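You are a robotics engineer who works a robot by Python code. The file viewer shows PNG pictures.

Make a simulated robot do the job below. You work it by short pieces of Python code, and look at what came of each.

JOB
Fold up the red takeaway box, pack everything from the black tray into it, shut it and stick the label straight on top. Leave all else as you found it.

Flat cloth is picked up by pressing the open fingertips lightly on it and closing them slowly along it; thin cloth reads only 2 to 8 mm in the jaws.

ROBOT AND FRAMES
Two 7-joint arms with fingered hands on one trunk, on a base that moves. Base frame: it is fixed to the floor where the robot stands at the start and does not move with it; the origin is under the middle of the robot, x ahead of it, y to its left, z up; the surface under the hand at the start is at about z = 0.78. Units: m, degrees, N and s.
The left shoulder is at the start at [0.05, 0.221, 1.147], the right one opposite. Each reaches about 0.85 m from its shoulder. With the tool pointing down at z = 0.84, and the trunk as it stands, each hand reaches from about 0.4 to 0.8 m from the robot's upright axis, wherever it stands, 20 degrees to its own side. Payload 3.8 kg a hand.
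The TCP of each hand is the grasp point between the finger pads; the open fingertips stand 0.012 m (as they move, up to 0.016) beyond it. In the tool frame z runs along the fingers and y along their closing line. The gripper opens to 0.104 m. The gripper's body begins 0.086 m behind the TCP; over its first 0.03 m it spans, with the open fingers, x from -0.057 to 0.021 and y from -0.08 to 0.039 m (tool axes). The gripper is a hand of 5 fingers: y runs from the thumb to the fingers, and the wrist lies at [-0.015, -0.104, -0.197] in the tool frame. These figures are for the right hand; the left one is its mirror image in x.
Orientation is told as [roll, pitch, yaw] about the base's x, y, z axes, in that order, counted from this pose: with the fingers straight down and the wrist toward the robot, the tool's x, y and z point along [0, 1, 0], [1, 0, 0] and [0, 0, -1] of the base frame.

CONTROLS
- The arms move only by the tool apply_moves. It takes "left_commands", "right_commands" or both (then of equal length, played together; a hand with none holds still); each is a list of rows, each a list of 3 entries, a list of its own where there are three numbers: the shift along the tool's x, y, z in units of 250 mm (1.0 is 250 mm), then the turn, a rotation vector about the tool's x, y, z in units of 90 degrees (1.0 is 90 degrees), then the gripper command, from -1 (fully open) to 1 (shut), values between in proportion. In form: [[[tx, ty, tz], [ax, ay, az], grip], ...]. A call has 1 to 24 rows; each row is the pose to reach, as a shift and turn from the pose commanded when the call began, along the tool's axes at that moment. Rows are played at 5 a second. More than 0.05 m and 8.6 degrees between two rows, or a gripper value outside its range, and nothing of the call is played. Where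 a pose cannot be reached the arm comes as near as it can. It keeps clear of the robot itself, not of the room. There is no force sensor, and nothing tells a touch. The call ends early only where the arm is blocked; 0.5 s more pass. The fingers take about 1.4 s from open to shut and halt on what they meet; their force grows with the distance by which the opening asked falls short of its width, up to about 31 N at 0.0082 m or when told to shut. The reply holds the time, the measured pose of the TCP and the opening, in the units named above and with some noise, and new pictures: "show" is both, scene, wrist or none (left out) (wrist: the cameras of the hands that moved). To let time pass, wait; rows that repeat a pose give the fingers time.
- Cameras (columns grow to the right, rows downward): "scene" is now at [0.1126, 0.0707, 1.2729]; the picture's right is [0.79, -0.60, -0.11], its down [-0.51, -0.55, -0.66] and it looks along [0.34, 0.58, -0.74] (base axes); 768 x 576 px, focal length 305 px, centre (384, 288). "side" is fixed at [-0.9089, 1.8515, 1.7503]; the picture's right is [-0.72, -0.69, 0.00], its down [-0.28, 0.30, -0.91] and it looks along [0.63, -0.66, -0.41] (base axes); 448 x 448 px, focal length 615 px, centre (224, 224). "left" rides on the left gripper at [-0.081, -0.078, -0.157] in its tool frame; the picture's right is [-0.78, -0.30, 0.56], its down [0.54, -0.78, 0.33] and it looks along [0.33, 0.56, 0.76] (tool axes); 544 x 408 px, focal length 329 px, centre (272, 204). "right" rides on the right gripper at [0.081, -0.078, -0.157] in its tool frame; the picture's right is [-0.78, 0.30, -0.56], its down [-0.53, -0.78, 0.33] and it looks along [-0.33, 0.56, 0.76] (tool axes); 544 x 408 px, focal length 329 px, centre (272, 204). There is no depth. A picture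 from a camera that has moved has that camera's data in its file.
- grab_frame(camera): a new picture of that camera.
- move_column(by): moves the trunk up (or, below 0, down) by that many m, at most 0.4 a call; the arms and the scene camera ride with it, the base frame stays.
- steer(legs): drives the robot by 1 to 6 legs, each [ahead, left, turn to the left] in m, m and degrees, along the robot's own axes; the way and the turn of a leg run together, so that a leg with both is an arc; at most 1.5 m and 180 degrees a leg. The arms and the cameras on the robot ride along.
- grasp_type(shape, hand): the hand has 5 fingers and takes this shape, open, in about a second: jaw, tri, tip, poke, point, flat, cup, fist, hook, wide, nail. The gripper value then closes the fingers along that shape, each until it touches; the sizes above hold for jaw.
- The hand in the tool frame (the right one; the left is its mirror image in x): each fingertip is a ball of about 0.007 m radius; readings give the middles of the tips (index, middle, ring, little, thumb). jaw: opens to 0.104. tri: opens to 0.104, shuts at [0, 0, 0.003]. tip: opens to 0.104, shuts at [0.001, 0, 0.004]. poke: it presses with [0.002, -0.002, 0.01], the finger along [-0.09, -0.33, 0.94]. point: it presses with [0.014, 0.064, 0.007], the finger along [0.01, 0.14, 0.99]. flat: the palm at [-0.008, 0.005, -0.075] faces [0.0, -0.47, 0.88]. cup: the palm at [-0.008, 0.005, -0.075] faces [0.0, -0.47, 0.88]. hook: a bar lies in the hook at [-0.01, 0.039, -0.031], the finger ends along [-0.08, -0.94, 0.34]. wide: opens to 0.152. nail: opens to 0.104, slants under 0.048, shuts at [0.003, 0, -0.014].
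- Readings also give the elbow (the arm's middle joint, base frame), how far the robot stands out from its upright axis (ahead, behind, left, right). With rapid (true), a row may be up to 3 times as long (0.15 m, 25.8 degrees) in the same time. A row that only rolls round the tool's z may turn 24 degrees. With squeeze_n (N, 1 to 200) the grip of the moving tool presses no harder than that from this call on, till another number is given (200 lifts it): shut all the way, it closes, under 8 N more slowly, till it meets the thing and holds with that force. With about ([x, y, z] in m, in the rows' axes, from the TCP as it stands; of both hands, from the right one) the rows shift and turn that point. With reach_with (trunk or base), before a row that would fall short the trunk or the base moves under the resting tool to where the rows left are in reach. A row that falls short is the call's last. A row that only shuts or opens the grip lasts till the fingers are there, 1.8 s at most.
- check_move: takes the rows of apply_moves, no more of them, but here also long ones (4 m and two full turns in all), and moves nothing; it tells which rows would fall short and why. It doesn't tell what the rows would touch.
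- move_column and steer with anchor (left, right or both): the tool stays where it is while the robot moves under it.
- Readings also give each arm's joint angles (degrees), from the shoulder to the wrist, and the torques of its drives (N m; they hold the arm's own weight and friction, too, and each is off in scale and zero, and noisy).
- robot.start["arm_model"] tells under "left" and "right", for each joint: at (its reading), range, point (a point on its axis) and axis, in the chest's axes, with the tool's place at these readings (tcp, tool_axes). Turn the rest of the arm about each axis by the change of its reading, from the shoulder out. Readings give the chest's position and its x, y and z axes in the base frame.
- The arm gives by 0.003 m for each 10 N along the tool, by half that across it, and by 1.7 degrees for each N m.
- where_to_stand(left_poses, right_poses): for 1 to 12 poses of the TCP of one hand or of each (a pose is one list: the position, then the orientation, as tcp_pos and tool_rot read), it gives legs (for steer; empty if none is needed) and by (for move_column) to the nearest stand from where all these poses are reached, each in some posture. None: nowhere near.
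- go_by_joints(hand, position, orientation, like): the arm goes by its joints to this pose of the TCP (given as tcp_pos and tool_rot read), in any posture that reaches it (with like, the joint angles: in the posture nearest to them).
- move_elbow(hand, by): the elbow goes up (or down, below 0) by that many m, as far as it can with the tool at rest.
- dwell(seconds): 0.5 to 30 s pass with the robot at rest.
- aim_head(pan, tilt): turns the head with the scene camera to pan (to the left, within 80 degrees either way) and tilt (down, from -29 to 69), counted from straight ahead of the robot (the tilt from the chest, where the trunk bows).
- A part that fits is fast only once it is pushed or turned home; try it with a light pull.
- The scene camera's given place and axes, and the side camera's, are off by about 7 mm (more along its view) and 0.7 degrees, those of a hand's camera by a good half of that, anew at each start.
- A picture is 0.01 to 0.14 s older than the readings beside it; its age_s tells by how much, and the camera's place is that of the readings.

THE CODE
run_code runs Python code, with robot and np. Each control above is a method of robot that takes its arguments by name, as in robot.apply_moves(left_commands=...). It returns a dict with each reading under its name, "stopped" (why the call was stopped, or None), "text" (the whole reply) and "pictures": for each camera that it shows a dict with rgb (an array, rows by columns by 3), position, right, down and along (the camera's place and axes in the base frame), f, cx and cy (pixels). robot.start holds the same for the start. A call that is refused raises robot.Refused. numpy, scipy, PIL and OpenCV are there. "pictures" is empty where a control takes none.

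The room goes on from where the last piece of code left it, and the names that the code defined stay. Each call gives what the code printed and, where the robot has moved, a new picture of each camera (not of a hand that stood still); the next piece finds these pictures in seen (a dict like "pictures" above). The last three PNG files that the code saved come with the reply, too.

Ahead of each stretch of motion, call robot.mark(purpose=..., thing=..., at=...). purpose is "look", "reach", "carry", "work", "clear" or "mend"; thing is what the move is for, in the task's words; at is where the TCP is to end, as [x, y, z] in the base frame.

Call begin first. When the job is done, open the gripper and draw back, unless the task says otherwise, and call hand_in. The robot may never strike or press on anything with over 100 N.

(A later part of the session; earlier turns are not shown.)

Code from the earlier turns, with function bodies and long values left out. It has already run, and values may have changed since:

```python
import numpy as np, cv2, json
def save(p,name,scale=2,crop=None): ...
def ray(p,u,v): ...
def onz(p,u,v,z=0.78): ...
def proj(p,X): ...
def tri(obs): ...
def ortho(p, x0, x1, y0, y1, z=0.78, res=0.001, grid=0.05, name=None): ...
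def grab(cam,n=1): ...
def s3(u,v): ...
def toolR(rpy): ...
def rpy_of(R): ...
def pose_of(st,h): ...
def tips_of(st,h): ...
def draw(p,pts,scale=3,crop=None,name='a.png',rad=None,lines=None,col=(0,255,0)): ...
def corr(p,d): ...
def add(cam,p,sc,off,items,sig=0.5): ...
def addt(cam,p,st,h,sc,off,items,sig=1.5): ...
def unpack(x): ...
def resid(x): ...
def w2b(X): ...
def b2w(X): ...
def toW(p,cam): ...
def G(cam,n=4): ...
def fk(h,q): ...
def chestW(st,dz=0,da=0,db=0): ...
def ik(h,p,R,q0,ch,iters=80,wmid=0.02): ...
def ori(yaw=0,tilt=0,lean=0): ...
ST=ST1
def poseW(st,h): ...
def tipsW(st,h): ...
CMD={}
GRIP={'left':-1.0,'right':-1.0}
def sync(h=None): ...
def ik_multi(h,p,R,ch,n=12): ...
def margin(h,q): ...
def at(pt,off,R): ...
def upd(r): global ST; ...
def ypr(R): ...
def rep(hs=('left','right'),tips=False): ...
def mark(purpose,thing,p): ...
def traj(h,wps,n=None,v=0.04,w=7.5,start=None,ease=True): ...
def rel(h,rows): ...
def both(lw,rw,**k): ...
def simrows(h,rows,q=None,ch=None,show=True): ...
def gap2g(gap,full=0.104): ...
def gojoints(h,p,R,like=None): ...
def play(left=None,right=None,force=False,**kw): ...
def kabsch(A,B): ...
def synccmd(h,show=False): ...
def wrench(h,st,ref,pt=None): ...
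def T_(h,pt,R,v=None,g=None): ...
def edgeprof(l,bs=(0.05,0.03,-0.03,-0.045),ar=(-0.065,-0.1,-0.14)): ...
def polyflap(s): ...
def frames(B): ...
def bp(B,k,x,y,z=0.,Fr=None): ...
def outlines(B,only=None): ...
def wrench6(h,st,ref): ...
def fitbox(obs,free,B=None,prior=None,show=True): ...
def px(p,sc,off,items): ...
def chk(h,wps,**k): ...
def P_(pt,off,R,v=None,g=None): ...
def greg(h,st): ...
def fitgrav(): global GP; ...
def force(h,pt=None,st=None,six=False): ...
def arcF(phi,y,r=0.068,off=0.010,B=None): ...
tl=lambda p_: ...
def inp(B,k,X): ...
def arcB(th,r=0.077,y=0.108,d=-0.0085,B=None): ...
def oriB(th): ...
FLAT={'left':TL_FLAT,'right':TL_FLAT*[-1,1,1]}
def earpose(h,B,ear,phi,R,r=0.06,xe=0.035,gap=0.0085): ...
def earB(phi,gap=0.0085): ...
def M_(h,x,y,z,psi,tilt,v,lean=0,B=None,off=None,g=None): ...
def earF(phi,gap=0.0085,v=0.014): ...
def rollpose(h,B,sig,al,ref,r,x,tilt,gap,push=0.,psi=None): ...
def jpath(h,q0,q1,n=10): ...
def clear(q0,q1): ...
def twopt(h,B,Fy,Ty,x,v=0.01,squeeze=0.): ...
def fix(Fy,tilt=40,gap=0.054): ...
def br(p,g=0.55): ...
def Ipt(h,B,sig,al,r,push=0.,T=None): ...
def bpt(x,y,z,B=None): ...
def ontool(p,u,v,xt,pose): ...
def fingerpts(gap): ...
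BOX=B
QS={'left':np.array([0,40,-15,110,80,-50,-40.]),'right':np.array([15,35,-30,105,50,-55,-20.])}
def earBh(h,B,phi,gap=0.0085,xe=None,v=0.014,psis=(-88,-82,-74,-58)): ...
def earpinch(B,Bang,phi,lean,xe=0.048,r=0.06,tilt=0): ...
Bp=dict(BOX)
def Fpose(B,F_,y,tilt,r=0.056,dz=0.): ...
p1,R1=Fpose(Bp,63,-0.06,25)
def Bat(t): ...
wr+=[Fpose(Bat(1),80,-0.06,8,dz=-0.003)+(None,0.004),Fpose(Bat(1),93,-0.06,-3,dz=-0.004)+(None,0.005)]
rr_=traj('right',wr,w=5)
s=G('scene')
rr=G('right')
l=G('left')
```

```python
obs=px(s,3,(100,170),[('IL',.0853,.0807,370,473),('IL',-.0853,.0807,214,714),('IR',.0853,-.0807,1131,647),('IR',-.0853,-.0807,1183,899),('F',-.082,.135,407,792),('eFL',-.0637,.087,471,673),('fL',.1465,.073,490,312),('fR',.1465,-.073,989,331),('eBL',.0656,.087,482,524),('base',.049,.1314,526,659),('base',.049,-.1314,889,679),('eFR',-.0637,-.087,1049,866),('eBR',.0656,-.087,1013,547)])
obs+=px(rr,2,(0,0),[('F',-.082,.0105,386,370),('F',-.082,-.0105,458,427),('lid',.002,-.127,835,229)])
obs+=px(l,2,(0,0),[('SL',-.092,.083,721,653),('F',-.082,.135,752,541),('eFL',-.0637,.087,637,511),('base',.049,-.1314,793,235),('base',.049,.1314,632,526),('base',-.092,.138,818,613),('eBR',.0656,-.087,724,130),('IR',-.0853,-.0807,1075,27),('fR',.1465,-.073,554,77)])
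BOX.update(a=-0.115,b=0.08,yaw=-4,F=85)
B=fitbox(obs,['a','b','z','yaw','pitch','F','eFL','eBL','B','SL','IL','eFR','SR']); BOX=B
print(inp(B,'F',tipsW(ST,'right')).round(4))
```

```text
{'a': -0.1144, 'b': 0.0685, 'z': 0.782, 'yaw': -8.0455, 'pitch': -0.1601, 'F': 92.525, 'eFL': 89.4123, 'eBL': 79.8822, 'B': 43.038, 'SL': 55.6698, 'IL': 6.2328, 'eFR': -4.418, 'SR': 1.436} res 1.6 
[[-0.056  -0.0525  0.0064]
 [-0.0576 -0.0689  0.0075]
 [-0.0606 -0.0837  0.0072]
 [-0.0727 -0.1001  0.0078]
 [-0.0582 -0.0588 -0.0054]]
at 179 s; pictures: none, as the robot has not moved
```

```python
Bp=dict(BOX); Bp.update(roll=0,pitch=0,z=0.782); Y=Bp['yaw']
dy=bpt(0,1,0)-bpt(0,0,0); dx=bpt(1,0,0)-bpt(0,0,0)
upd(robot.dwell(seconds=4))
p0,R0=CMD['right']
mark('clear','let go of the front wall',p0+[0,0,0.06])
play(right=[(p0+[0,0,0.003],R0,gap2g(0.05))]*2,squeeze_n=200)
rep(['right'])
wr=[(p0+[-0.004,0,0.058],R0,gap2g(0.055),0.025),(np.array([-0.17,-0.10,0.93]),ori(25,0),gap2g(0.08),0.035),(np.array([-0.075,-0.265,0.875]),ori(Y+80,0),-1,0.035)]
rr_=traj('right',wr); print(len(rr_)); simrows('right',rr_)
RL=ori(-45,8); hl=bpt(-0.005,0.035,0)
wl=[(np.array([-0.165,0.19,0.985]),ori(-46,10),0.9,0.03),(np.r_[hl[:2],0.915],RL,0.9,0.03),(np.r_[hl[:2],0.81],RL,0.9,0.03),(np.r_[hl[:2],0.7835],RL,0.9,0.007)]
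rl=[(CMD['left'][0],CMD['left'][1],GRIP['left'])]*4+traj('left',wl); print(len(rl)); simrows('left',rl)
mark('reach','hold the box floor; go to the back right ear',rl[-1][0])
play(left=rl,right=rr_)
rep(['left','right']); print(force('left'))
s=G('scene');rr=G('right');l=G('left'); save(br(rr),'rr.png',2);save(s,'s.png',3,(150,170,570,520));save(br(l),'l.png',2)
```

```text
right p [-0.2097  0.022   0.8396] err mm [-0.8 -1.1 -0.8] ytl [-1.9 -3.2 -0.1] gap 0.0034 q [  8.   7. -49. 118. -18. -94.  48.] tq [4.45, -3.56, 1.21, 7.42, -0.57, 0.64, -0.15]
14
right 14 rows worst [0.    0.005] margin 10 q [ 30.  47. -22.  87.  83. -78. -60.] elbow [-0.42 -0.42  1.05]
20
left 20 rows worst [0.    0.006] margin 10 q [ 19.  42. -42. 104.  46. -42.  -7.] elbow [-0.46  0.4   1.  ]
NOT PLAYED from row 0 : left hand would fall short: row 15, 16, 17, 18, 19, 20 (row 15: joint 1, 2 at its end (1 is at the shoulder); short by 0.006 m and 0.0 degrees; another posture of the arm reaches the last pose; with reach_with the robot looks for a place from which the rows are in reach)
left fingertips at the last pose, as now bent (base frame): [[0.266, 0.578, 0.781], [0.274, 0.593, 0.781], [0.284, 0.607, 0.784], [0.292, 0.619, 0.797], [0.252, 0.594, 0.779]]
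right fingertips at the last pose, as now bent (base frame): [[0.378, 0.249, 0.871], [0.394, 0.248, 0.871], [0.41, 0.245, 0.875], [0.425, 0.241, 0.888], [0.38, 0.224, 0.872]]
left p [-0.2053  0.2741  0.9955] err mm [-0.3 -0.9  0.5] ytl [-48.2  16.    0. ] gap 0.0049 q [-46.  64.  45. 132. 101. -49. -37.] tq [3.23, 6.28, 6.11, 2.64, 0.52, 0.75, -0.08]
right p [-0.2097  0.022   0.8396] err mm [-0.8 -1.1 -0.8] ytl [-1.9 -3.2 -0.1] gap 0.0034 q [  8.   7. -49. 118. -18. -94.  48.] tq [4.45, -3.56, 1.21, 7.42, -0.57, 0.64, -0.15]
[-0.   0.4  0.4]
at 185 s; pictures: scene, right, side, rr.png, s.png, l.png
```

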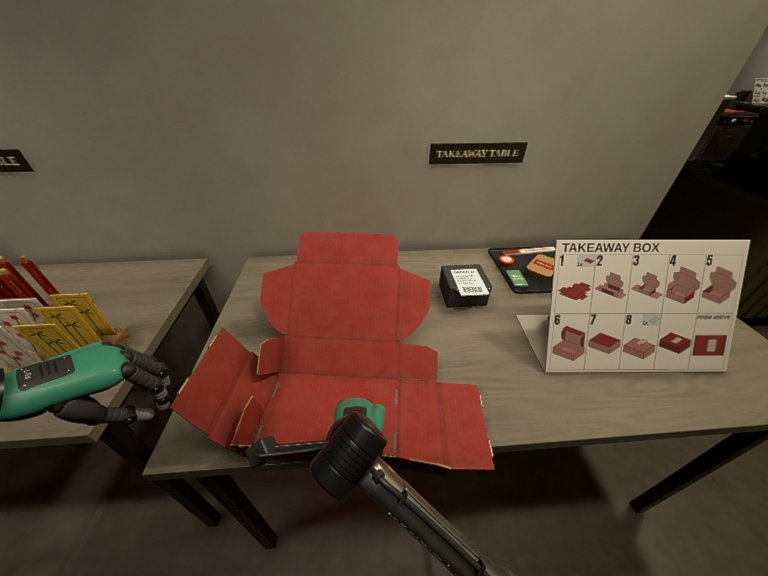

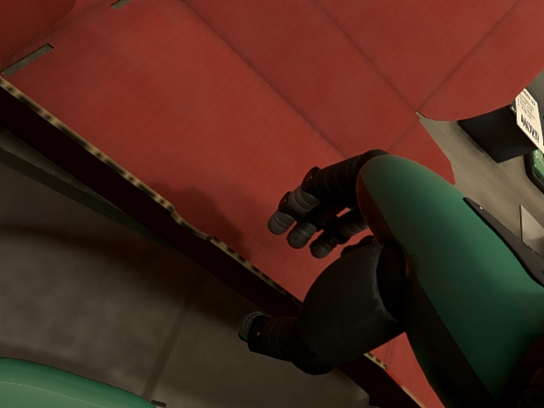

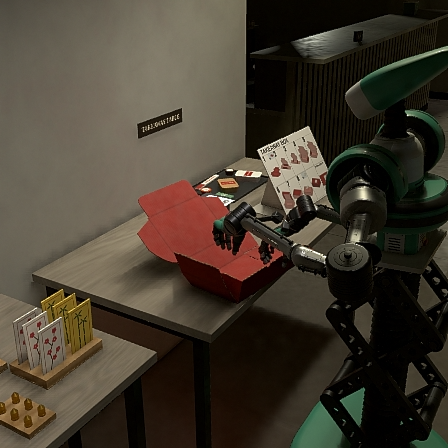

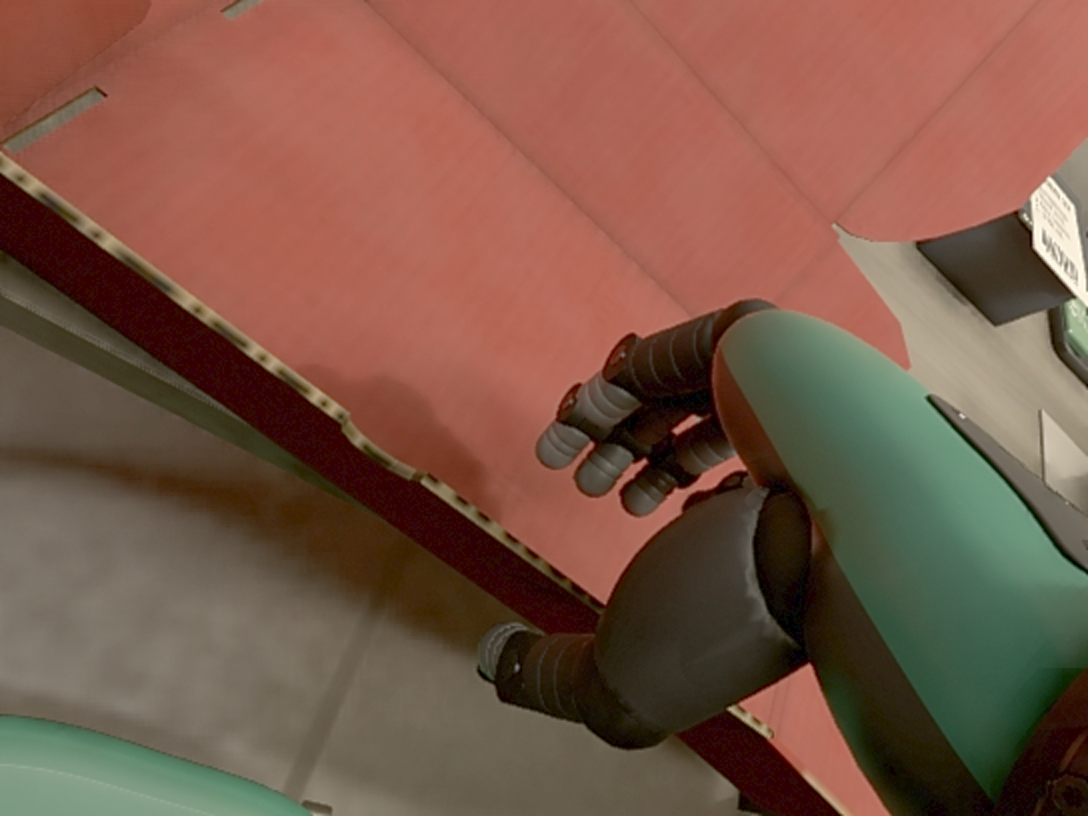

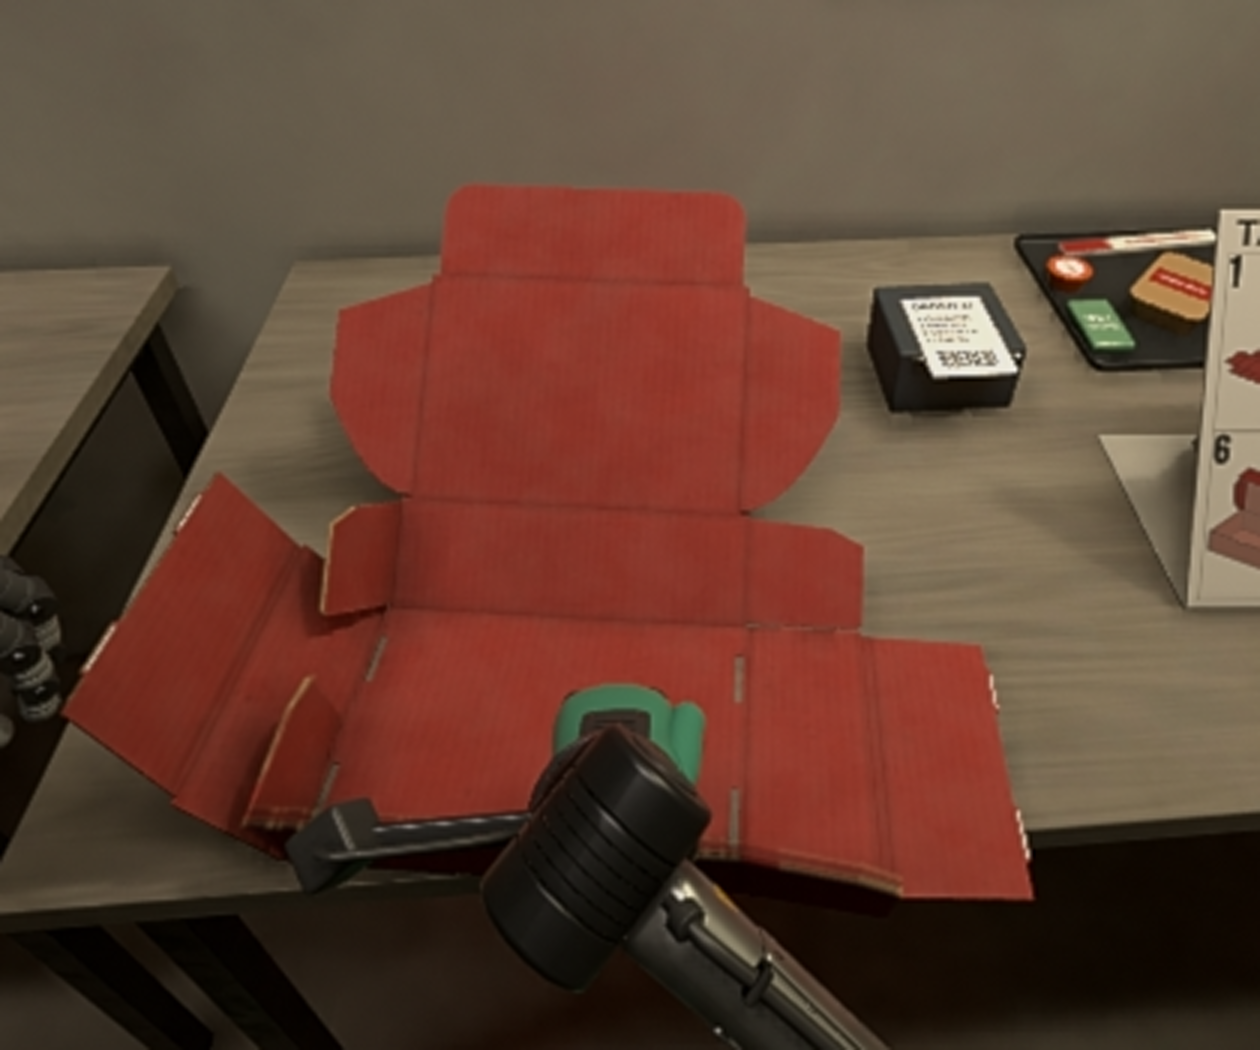

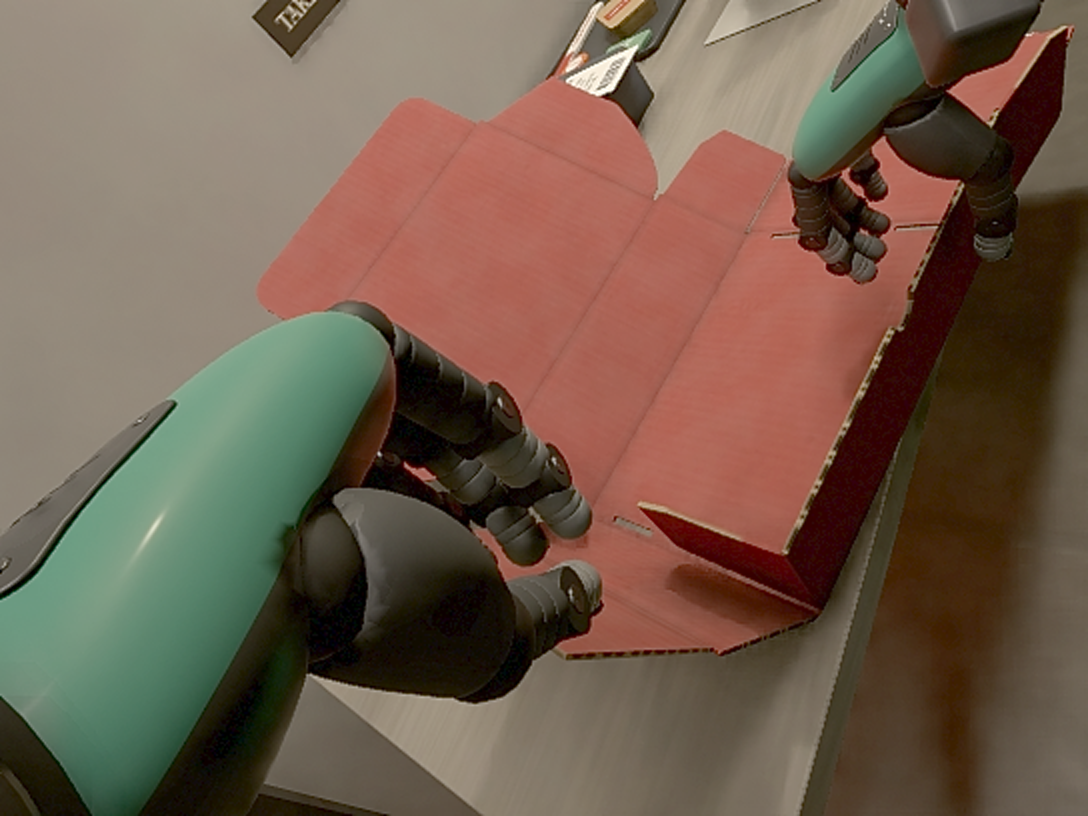

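```python
s=G('scene');rr=G('right');l=G('left')
obs=px(rr,2,(0,0),[('F',-.082,.0105,345,415),('F',-.082,-.0105,422,476)])+px(l,2,(0,0),[('F',-.082,.135,786,553),('eFL',-.0637,.087,640,505)])
B=fitbox(obs,['F','eFL']); BOX=B
for yaw_,pts_ in [(-45,[(-0.165,0.19,0.985)]),(-30,[(-0.165,0.19,0.985)]),(-30,[(-0.14,0.2,0.97)]),(-20,[(-0.15,0.19,0.97)])]:
    RL=ori(yaw_,8)
    wl=[(np.array(pts_[0]),ori((yaw_-48)/2,12),0.9,0.03),(np.r_[hl[:2],0.915],RL,0.9,0.03),(np.r_[hl[:2],0.81],RL,0.9,0.03),(np.r_[hl[:2],0.7835],RL,0.9,0.007)]
    rl=traj('left',wl); print(yaw_,robot.check_move(left_commands=rel('left',rl))['text'].split('\n')[0][:200])
print(b2w(ST['left_elbow']))
```

```text
{'F': 81.6133, 'eFL': 90.8042} res 3.5 [-0.7  1.3 -1.5 -1.1 -3.5  0.9 -0.1 -0. ]
-45 every row is in reach
-30 every row is in reach
-30 every row is in reach
-20 every row is in reach
[-0.6093  0.4902  1.1313]
at 185 s; pictures: scene, side
```

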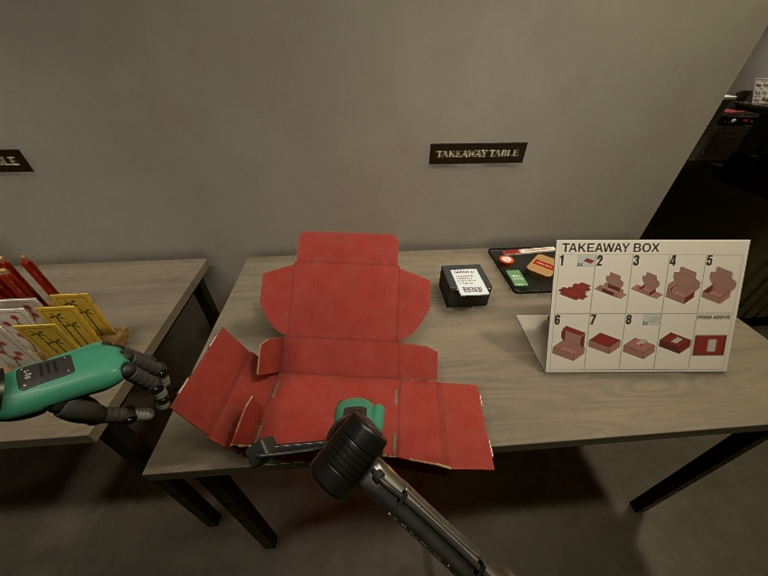

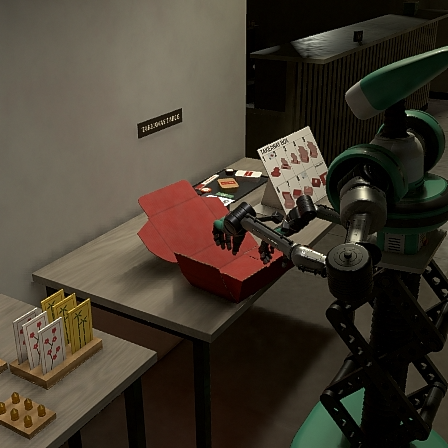

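```python
upd(robot.move_elbow(hand='left',by=-0.10)); synccmd('left',True); rep(['left'])
RL=ori(-35,8)
wl=[(np.array([-0.15,0.19,0.975]),ori(-42,11),0.9,0.03),(np.r_[hl[:2],0.915],RL,0.9,0.03),(np.r_[hl[:2],0.81],RL,0.9,0.03),(np.r_[hl[:2],0.7835],RL,0.9,0.007)]
rl=[(CMD['left'][0],CMD['left'][1],GRIP['left'])]*3+traj('left',wl)
rr_=traj('right',wr)
play(left=rl,right=rr_)
rep(['left','right']); print(force('left'),b2w(ST['left_elbow']))
s=G('scene');rr=G('right');l=G('left'); save(br(rr),'rr.png',2);save(s,'s.png',3,(150,170,570,520))
```

```text
left cmd shift mm [ 0.1 -0.1 -0.5] [-48.   16.    0.2] rms 0.00044
left p [-0.2053  0.2742  0.9958] err mm [-0.4 -0.7  1.3] ytl [-48.2  16.4  -0.1] gap 0.0049 q [-22.  46.  32. 132.  88. -69. -35.] tq [3.39, 7.89, 4.53, 3.63, 0.53, 0.75, -0.08]
left p [-0.1143  0.1015  0.7959] err mm [ 0.2 -2.3 12.4] ytl [-34.9   8.1   0. ] gap 0.006 q [ 11.  35. -33. 109.  31. -49.   3.] tq [0.81, 3.14, -1.21, -1.29, -0.32, -0.78, -0.34]
right p [-0.0759 -0.2667  0.8753] err mm [-0.9 -1.7  0.3] ytl [71.7  0.   0.1] gap 0.0968 q [ 28.  41. -15.  87.  76. -84. -61.] tq [9.81, 8.33, 5.68, 6.49, 0.62, 0.48, -0.15]
[-6.6  4.3 23.4] [-0.4846  0.3757  0.9795]
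at 192 s; pictures: scene, right, left, side, rr.png, s.png
```

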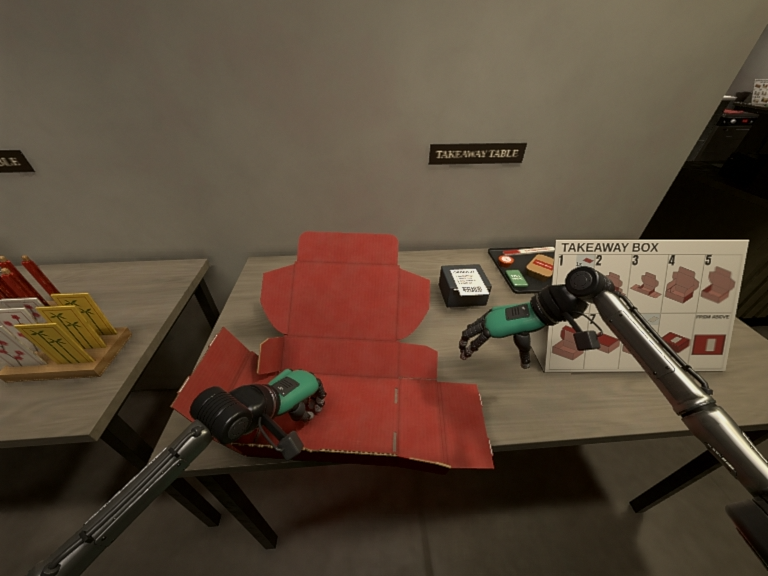

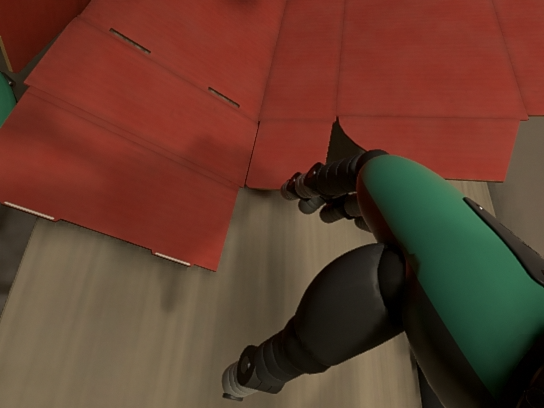

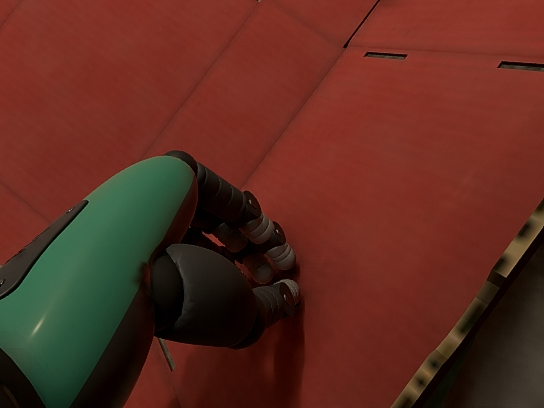

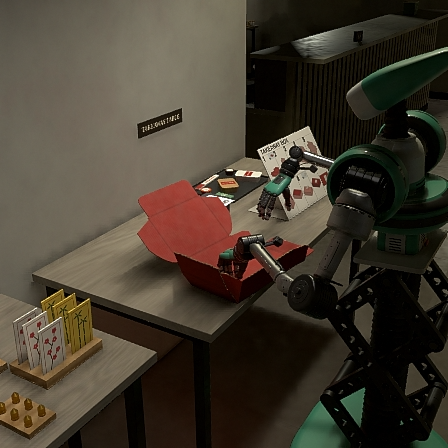

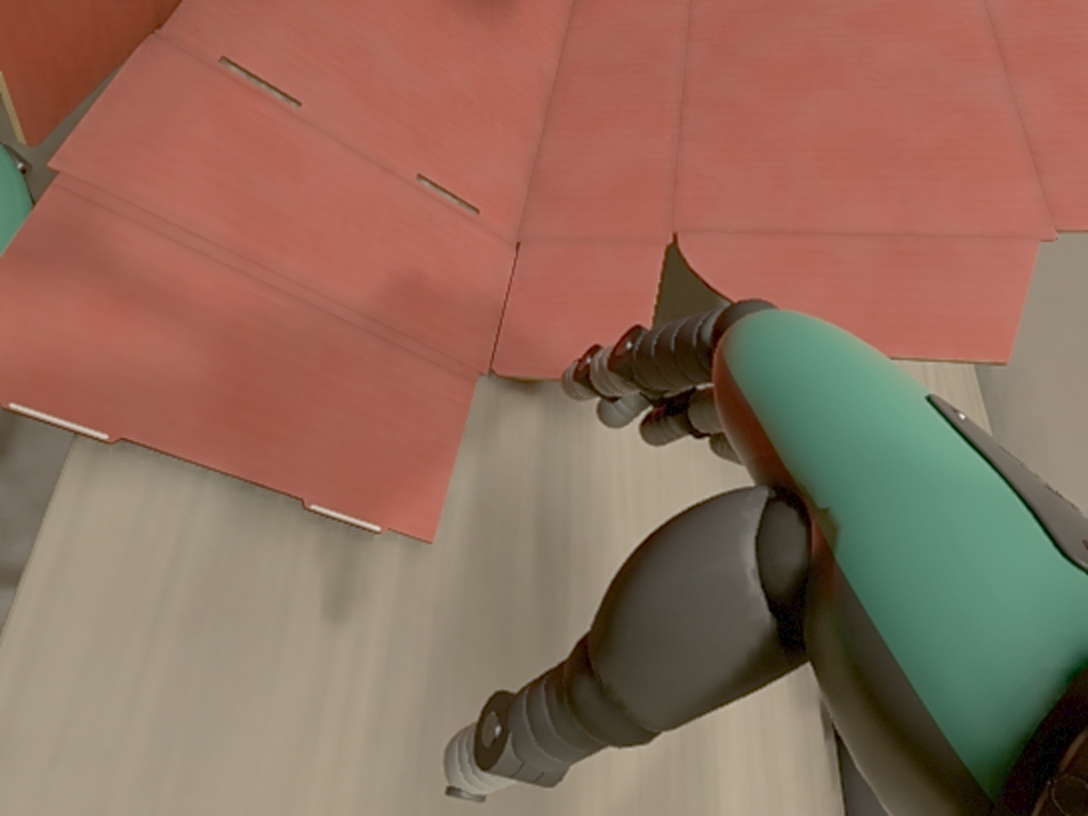

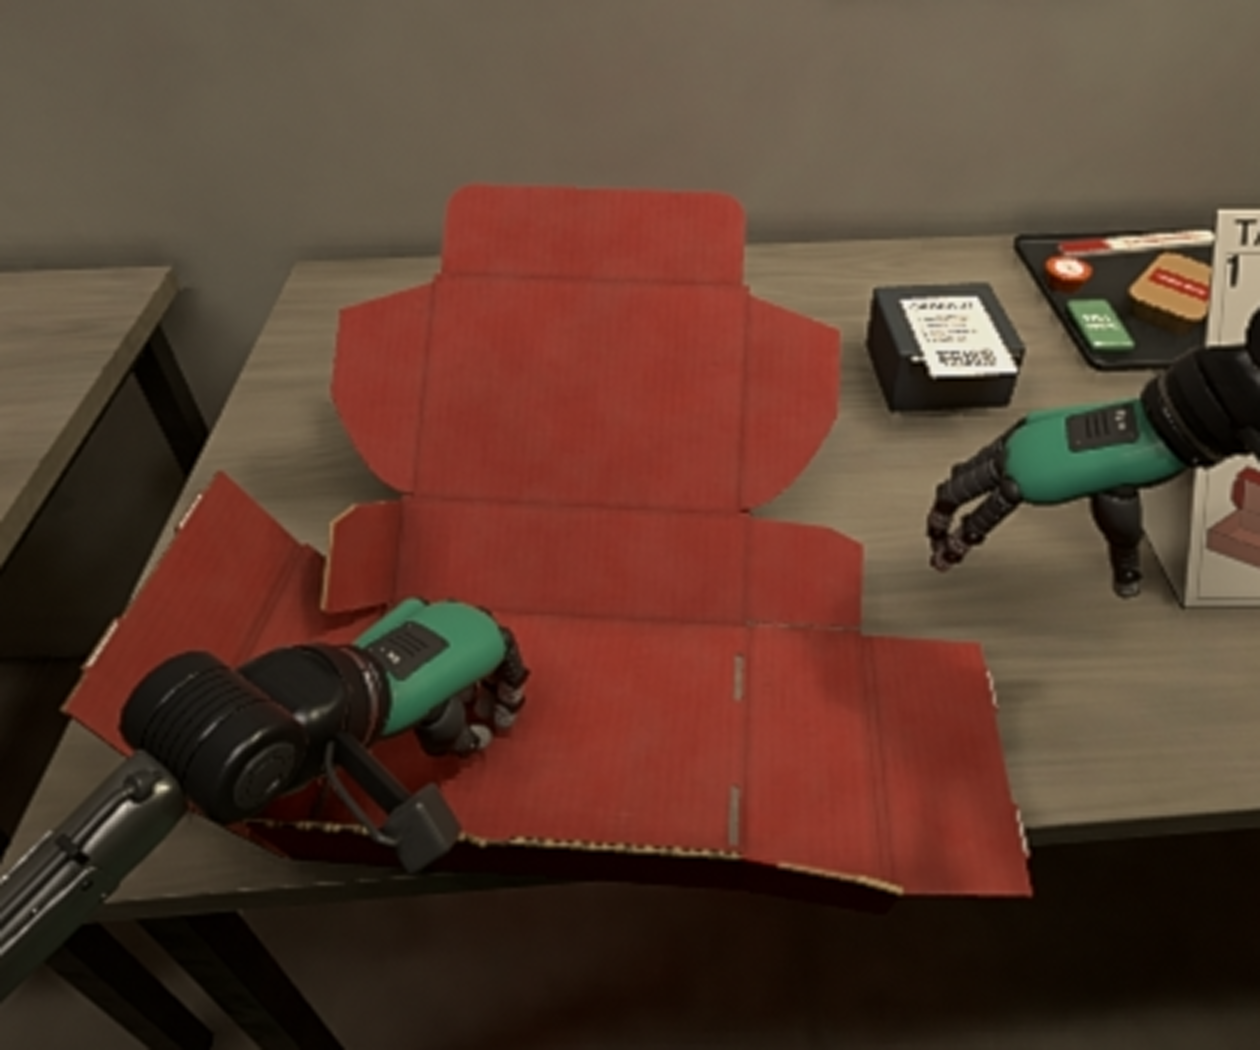

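```python
obs=px(rr,2,(0,0),[('base',-.049,-.1314,260,81),('base',.049,-.1314,449,194),('IR',.0853,-.0807,432,542),('lid',.002,-.127,676,234),('fR',.1465,-.073,1007,363),('base',.0939,-.1364,519,243)])
obs+=px(s,3,(150,170),[('IL',.0853,.0807,220,472),('IR',.0853,-.0807,980,645),('IR',-.0853,-.0807,1032,896),('fL',.1465,.073,340,311),('fR',.1465,-.073,839,330),('eBR',.0656,-.087,862,545)])
B=fitbox(obs,['a','b','z','yaw','B','eBR']); BOX=B
Bp=dict(BOX); Bp.update(roll=0,pitch=0,z=0.782); Y=Bp['yaw']
IXR=FLAT['right'][0]; ps=(-84,-82,-74,-58)
w0=[M_('right',0.135,-0.262,0.06,80,0,0.025,off=IXR),M_('right',0.147,-0.238,0.028,81,0,0.02,off=IXR),M_('right',0.147,-0.204,0.023,82,0,0.018,off=IXR),M_('right',0.108,-0.207,0.047,84,0,0.014,off=IXR)]
wr=w0+[earBh('right',Bp,t,psis=ps) for t in (40,65,90,110,130,145,159)]
for w in wr: print(inp(Bp,'base',w[0]+FLAT['right'][[0,1,4]]@w[1].T).round(3).tolist(),(w[0]+w[1]@[-0.015,-0.104,-0.197]).round(3))
mark('reach','back right ear of the box',w0[2][0])
upd(robot.grasp_type(shape='flat',hand='right')); GRIP['right']=-1; synccmd('right',True)
rr_=traj('right',wr); print(len(rr_))
mark('work','fold in the back right ear of the box',rr_[-1][0])
play(right=rr_[:24]) and (len(rr_)<=24 or play(right=rr_[24:]))
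rep(['left','right']); print(force('left'),force('right'))
s=G('scene');rr=G('right');l=G('left'); save(br(l),'l.png',2);save(s,'s.png',3,(150,170,570,520))
```

```text
{'a': -0.1148, 'b': 0.0688, 'z': 0.7822, 'yaw': -7.7806, 'B': 41.7419, 'eBR': 2.8959} res 1.0 
[[0.135, -0.262, 0.06], [0.16, -0.257, 0.054], [0.1, -0.296, 0.082]] [-0.051 -0.408  1.014]
[[0.147, -0.238, 0.028], [0.172, -0.232, 0.022], [0.113, -0.273, 0.05]] [-0.033 -0.386  0.982]
[[0.147, -0.204, 0.023], [0.172, -0.198, 0.017], [0.113, -0.24, 0.045]] [-0.025 -0.353  0.977]
[[0.108, -0.207, 0.047], [0.133, -0.2, 0.041], [0.076, -0.244, 0.069]] [-0.057 -0.352  1.001]
[[0.076, -0.202, 0.058], [0.101, -0.195, 0.052], [0.044, -0.238, 0.079]] [-0.089 -0.342  1.012]
[[0.048, -0.179, 0.065], [0.072, -0.173, 0.059], [0.014, -0.215, 0.087]] [-0.119 -0.315  1.019]
[[0.038, -0.147, 0.069], [0.064, -0.144, 0.063], [0.002, -0.18, 0.091]] [-0.14  -0.28   1.023]
[[0.038, -0.124, 0.066], [0.064, -0.122, 0.06], [-0.001, -0.153, 0.088]] [-0.155 -0.251  1.02 ]
[[0.044, -0.101, 0.06], [0.07, -0.102, 0.054], [0.002, -0.125, 0.082]] [-0.166 -0.221  1.014]
[[0.052, -0.086, 0.052], [0.078, -0.089, 0.046], [0.008, -0.107, 0.074]] [-0.172 -0.2    1.006]
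[[0.061, -0.076, 0.043], [0.086, -0.08, 0.037], [0.015, -0.095, 0.065]] [-0.172 -0.186  0.997]
right cmd shift mm [ 0.9 -0.5 -0. ] [72.3 -0.1  0.4] rms 0.00053
26
left p [-0.1148  0.102   0.7972] err mm [-0.3 -1.8 13.7] ytl [-34.9   8.2   0. ] gap 0.0066 q [ 11.  34. -33. 109.  31. -49.   3.] tq [-0.14, 3.73, -1.45, -1.29, -0.11, -1.19, -0.32]
right p [-0.1154 -0.0939  0.7996] err mm [ 1.4  2.4 -0.8] ytl [49.9  0.4 -0.2] gap 0.0 q [ 14.  26. -25. 104.  41. -65. -22.] tq [7.54, 2.97, 3.73, 7.82, 0.29, 0.92, -0.14]
[-3.6  3.2 22.3] [-0.5 -0.9  0.3]
at 199 s; pictures: scene, right, side, l.png, s.png
```

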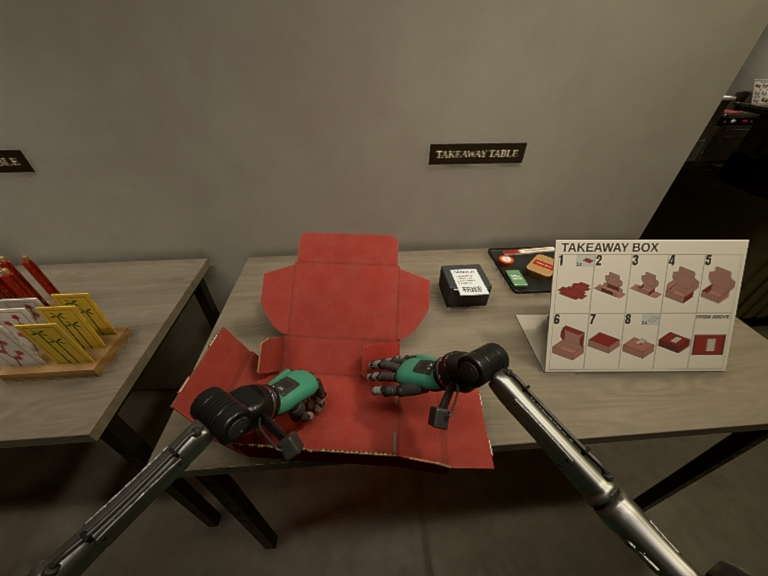

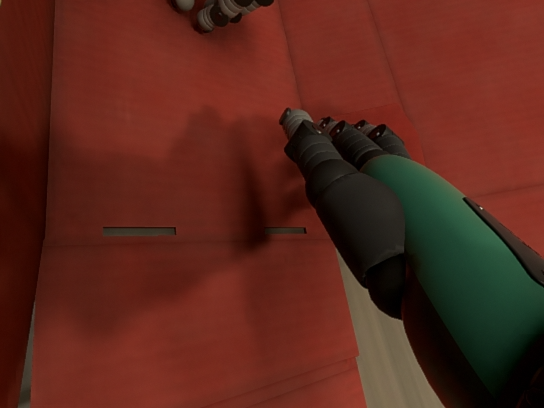

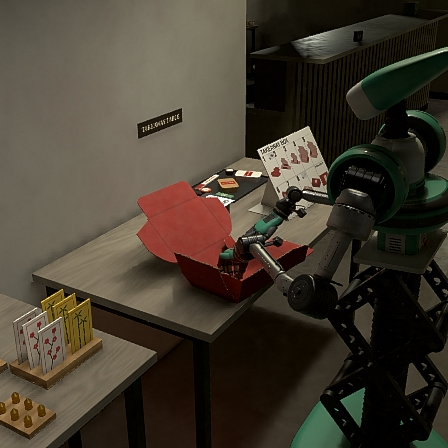

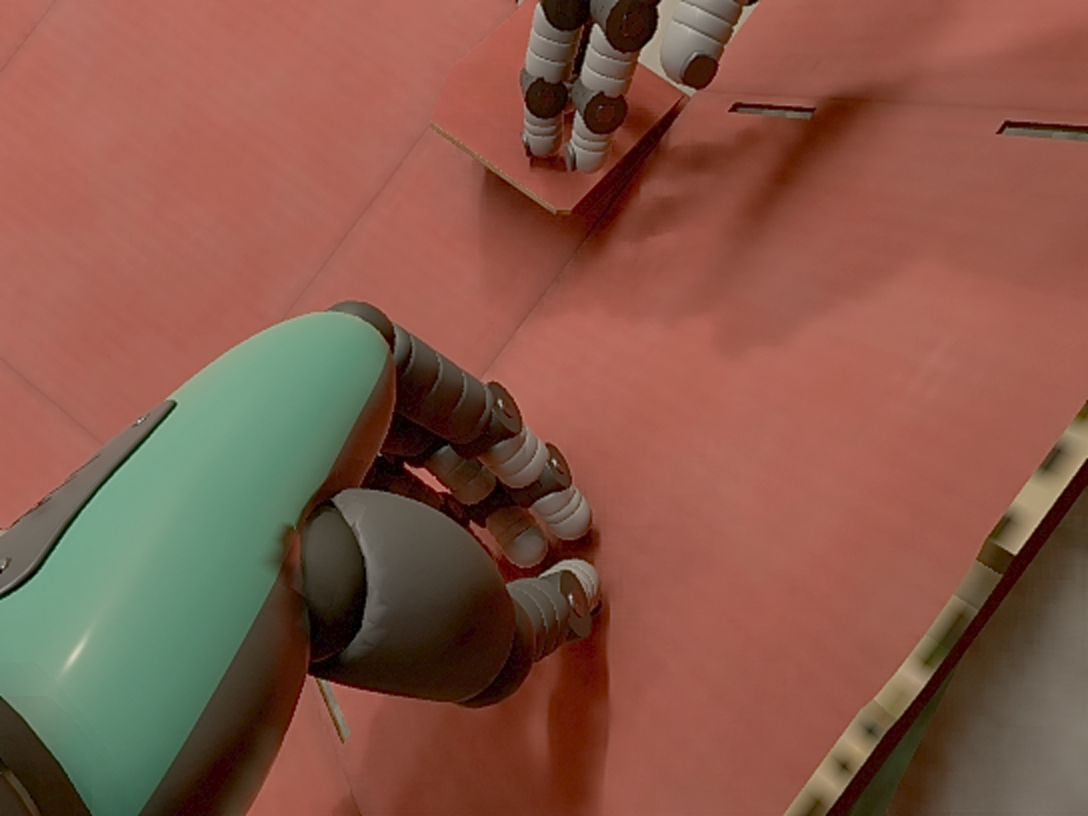

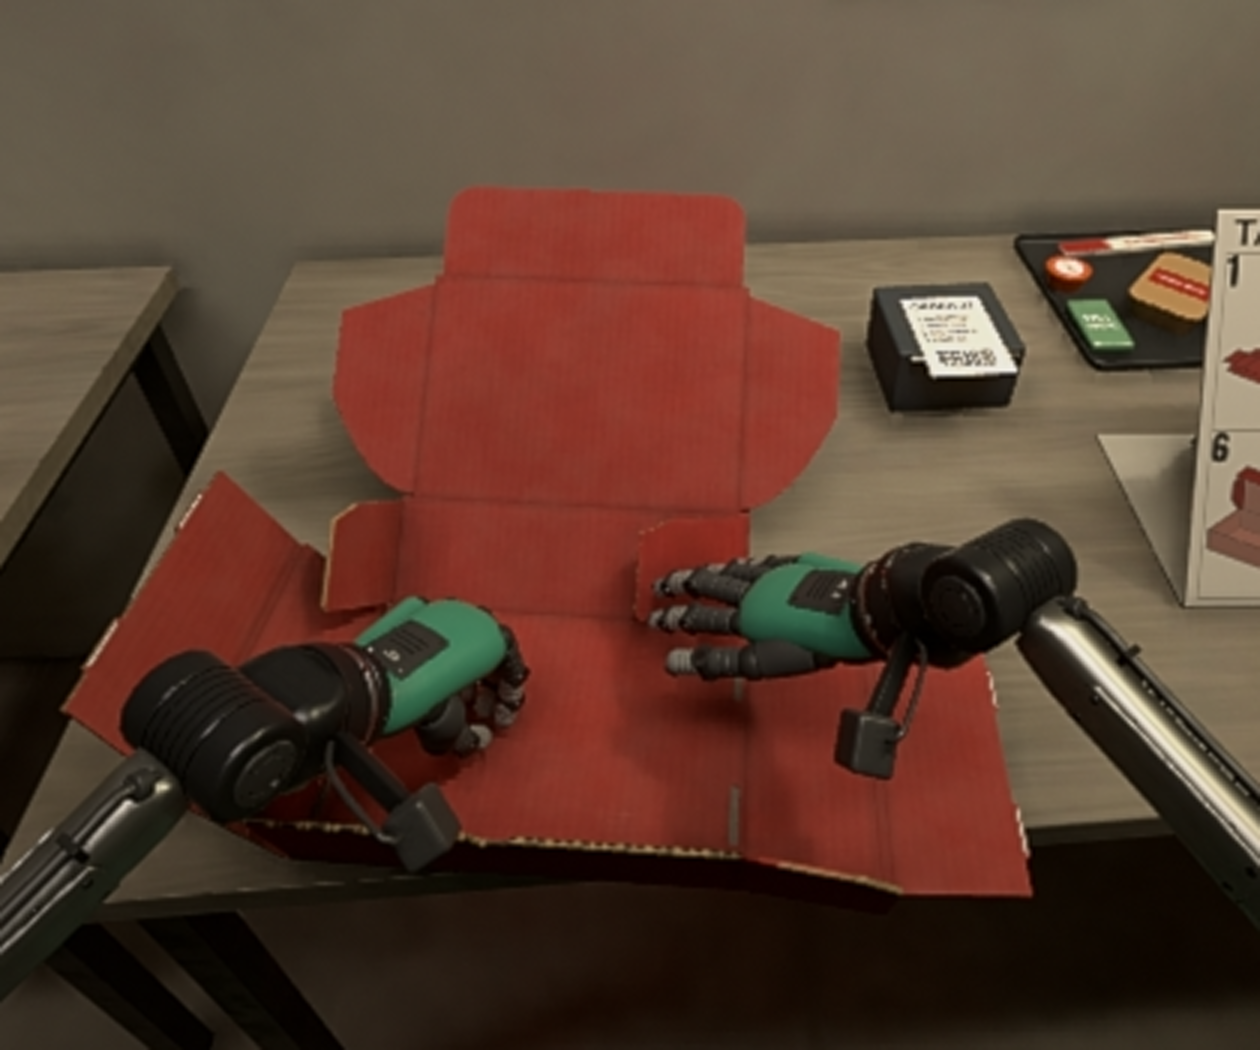

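```python
upd(robot.dwell(seconds=9))
e=earBh('right',Bp,88,gap=0.014,psis=ps,v=0.018)
ph=bpt(0.080,-0.135,0.135); Rh=ori(Y+88,0)
wr=[earBh('right',Bp,125,psis=ps,v=0.016),e,(e[0]+[0,0,0.068],e[1],None,0.03),(ph,Rh,None,0.035)]
rr_=traj('right',wr); print(len(rr_))
for p,R,g in rr_[3:]: print(inp(Bp,'base',FLAT['right'][[1,3,4]]@R.T+p).round(3).tolist())
mark('reach','back right ear, to hold the back wall upright',ph)
play(right=rr_)
upd(robot.grasp_type(shape='jaw',hand='right')); GRIP['right']=-1; synccmd('right',True)
rep(['left','right'])
s=G('scene');rr=G('right');l=G('left'); save(br(l),'l.png',2);save(s,'s.png',3,(150,170,570,520));save(br(rr),'rr.png',2)
```

```text
13
[[0.067, -0.119, 0.058], [0.099, -0.161, 0.076], [0.001, -0.148, 0.086]]
[[0.066, -0.133, 0.06], [0.1, -0.173, 0.078], [0.002, -0.166, 0.088]]
[[0.064, -0.148, 0.062], [0.101, -0.185, 0.081], [0.003, -0.184, 0.09]]
[[0.064, -0.151, 0.084], [0.101, -0.189, 0.103], [0.003, -0.188, 0.112]]
[[0.064, -0.151, 0.113], [0.101, -0.189, 0.132], [0.003, -0.188, 0.141]]
[[0.067, -0.139, 0.133], [0.105, -0.175, 0.151], [0.007, -0.177, 0.161]]
[[0.075, -0.107, 0.139], [0.114, -0.142, 0.157], [0.016, -0.148, 0.167]]
[[0.083, -0.075, 0.145], [0.124, -0.108, 0.164], [0.026, -0.119, 0.173]]
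[[0.091, -0.044, 0.151], [0.134, -0.075, 0.17], [0.037, -0.09, 0.179]]
[[0.095, -0.03, 0.154], [0.138, -0.06, 0.172], [0.041, -0.078, 0.182]]
right cmd shift mm [ 1.3 -3.7  0.1] [81.4 -0.7  0.1] rms 0.00197
left p [-0.1145  0.1011  0.7976] err mm [-0.1 -2.8 14.1] ytl [-35.    8.2  -0.1] gap 0.005 q [ 11.  35. -33. 109.  31. -49.   3.] tq [-0.29, 3.84, -1.43, -1.38, -0.21, -1.35, -0.29]
right p [-0.0529 -0.0764  0.9178] err mm [-0.3  3.   0.7] ytl [80.  -0.  -0.4] gap 0.0974 q [ 43.  23. -31.  87.  66. -85. -47.] tq [12.54, 1.7, 4.94, 6.57, 0.41, 0.59, -0.15]
at 213 s; pictures: scene, right, side, l.png, s.png, rr.png
```

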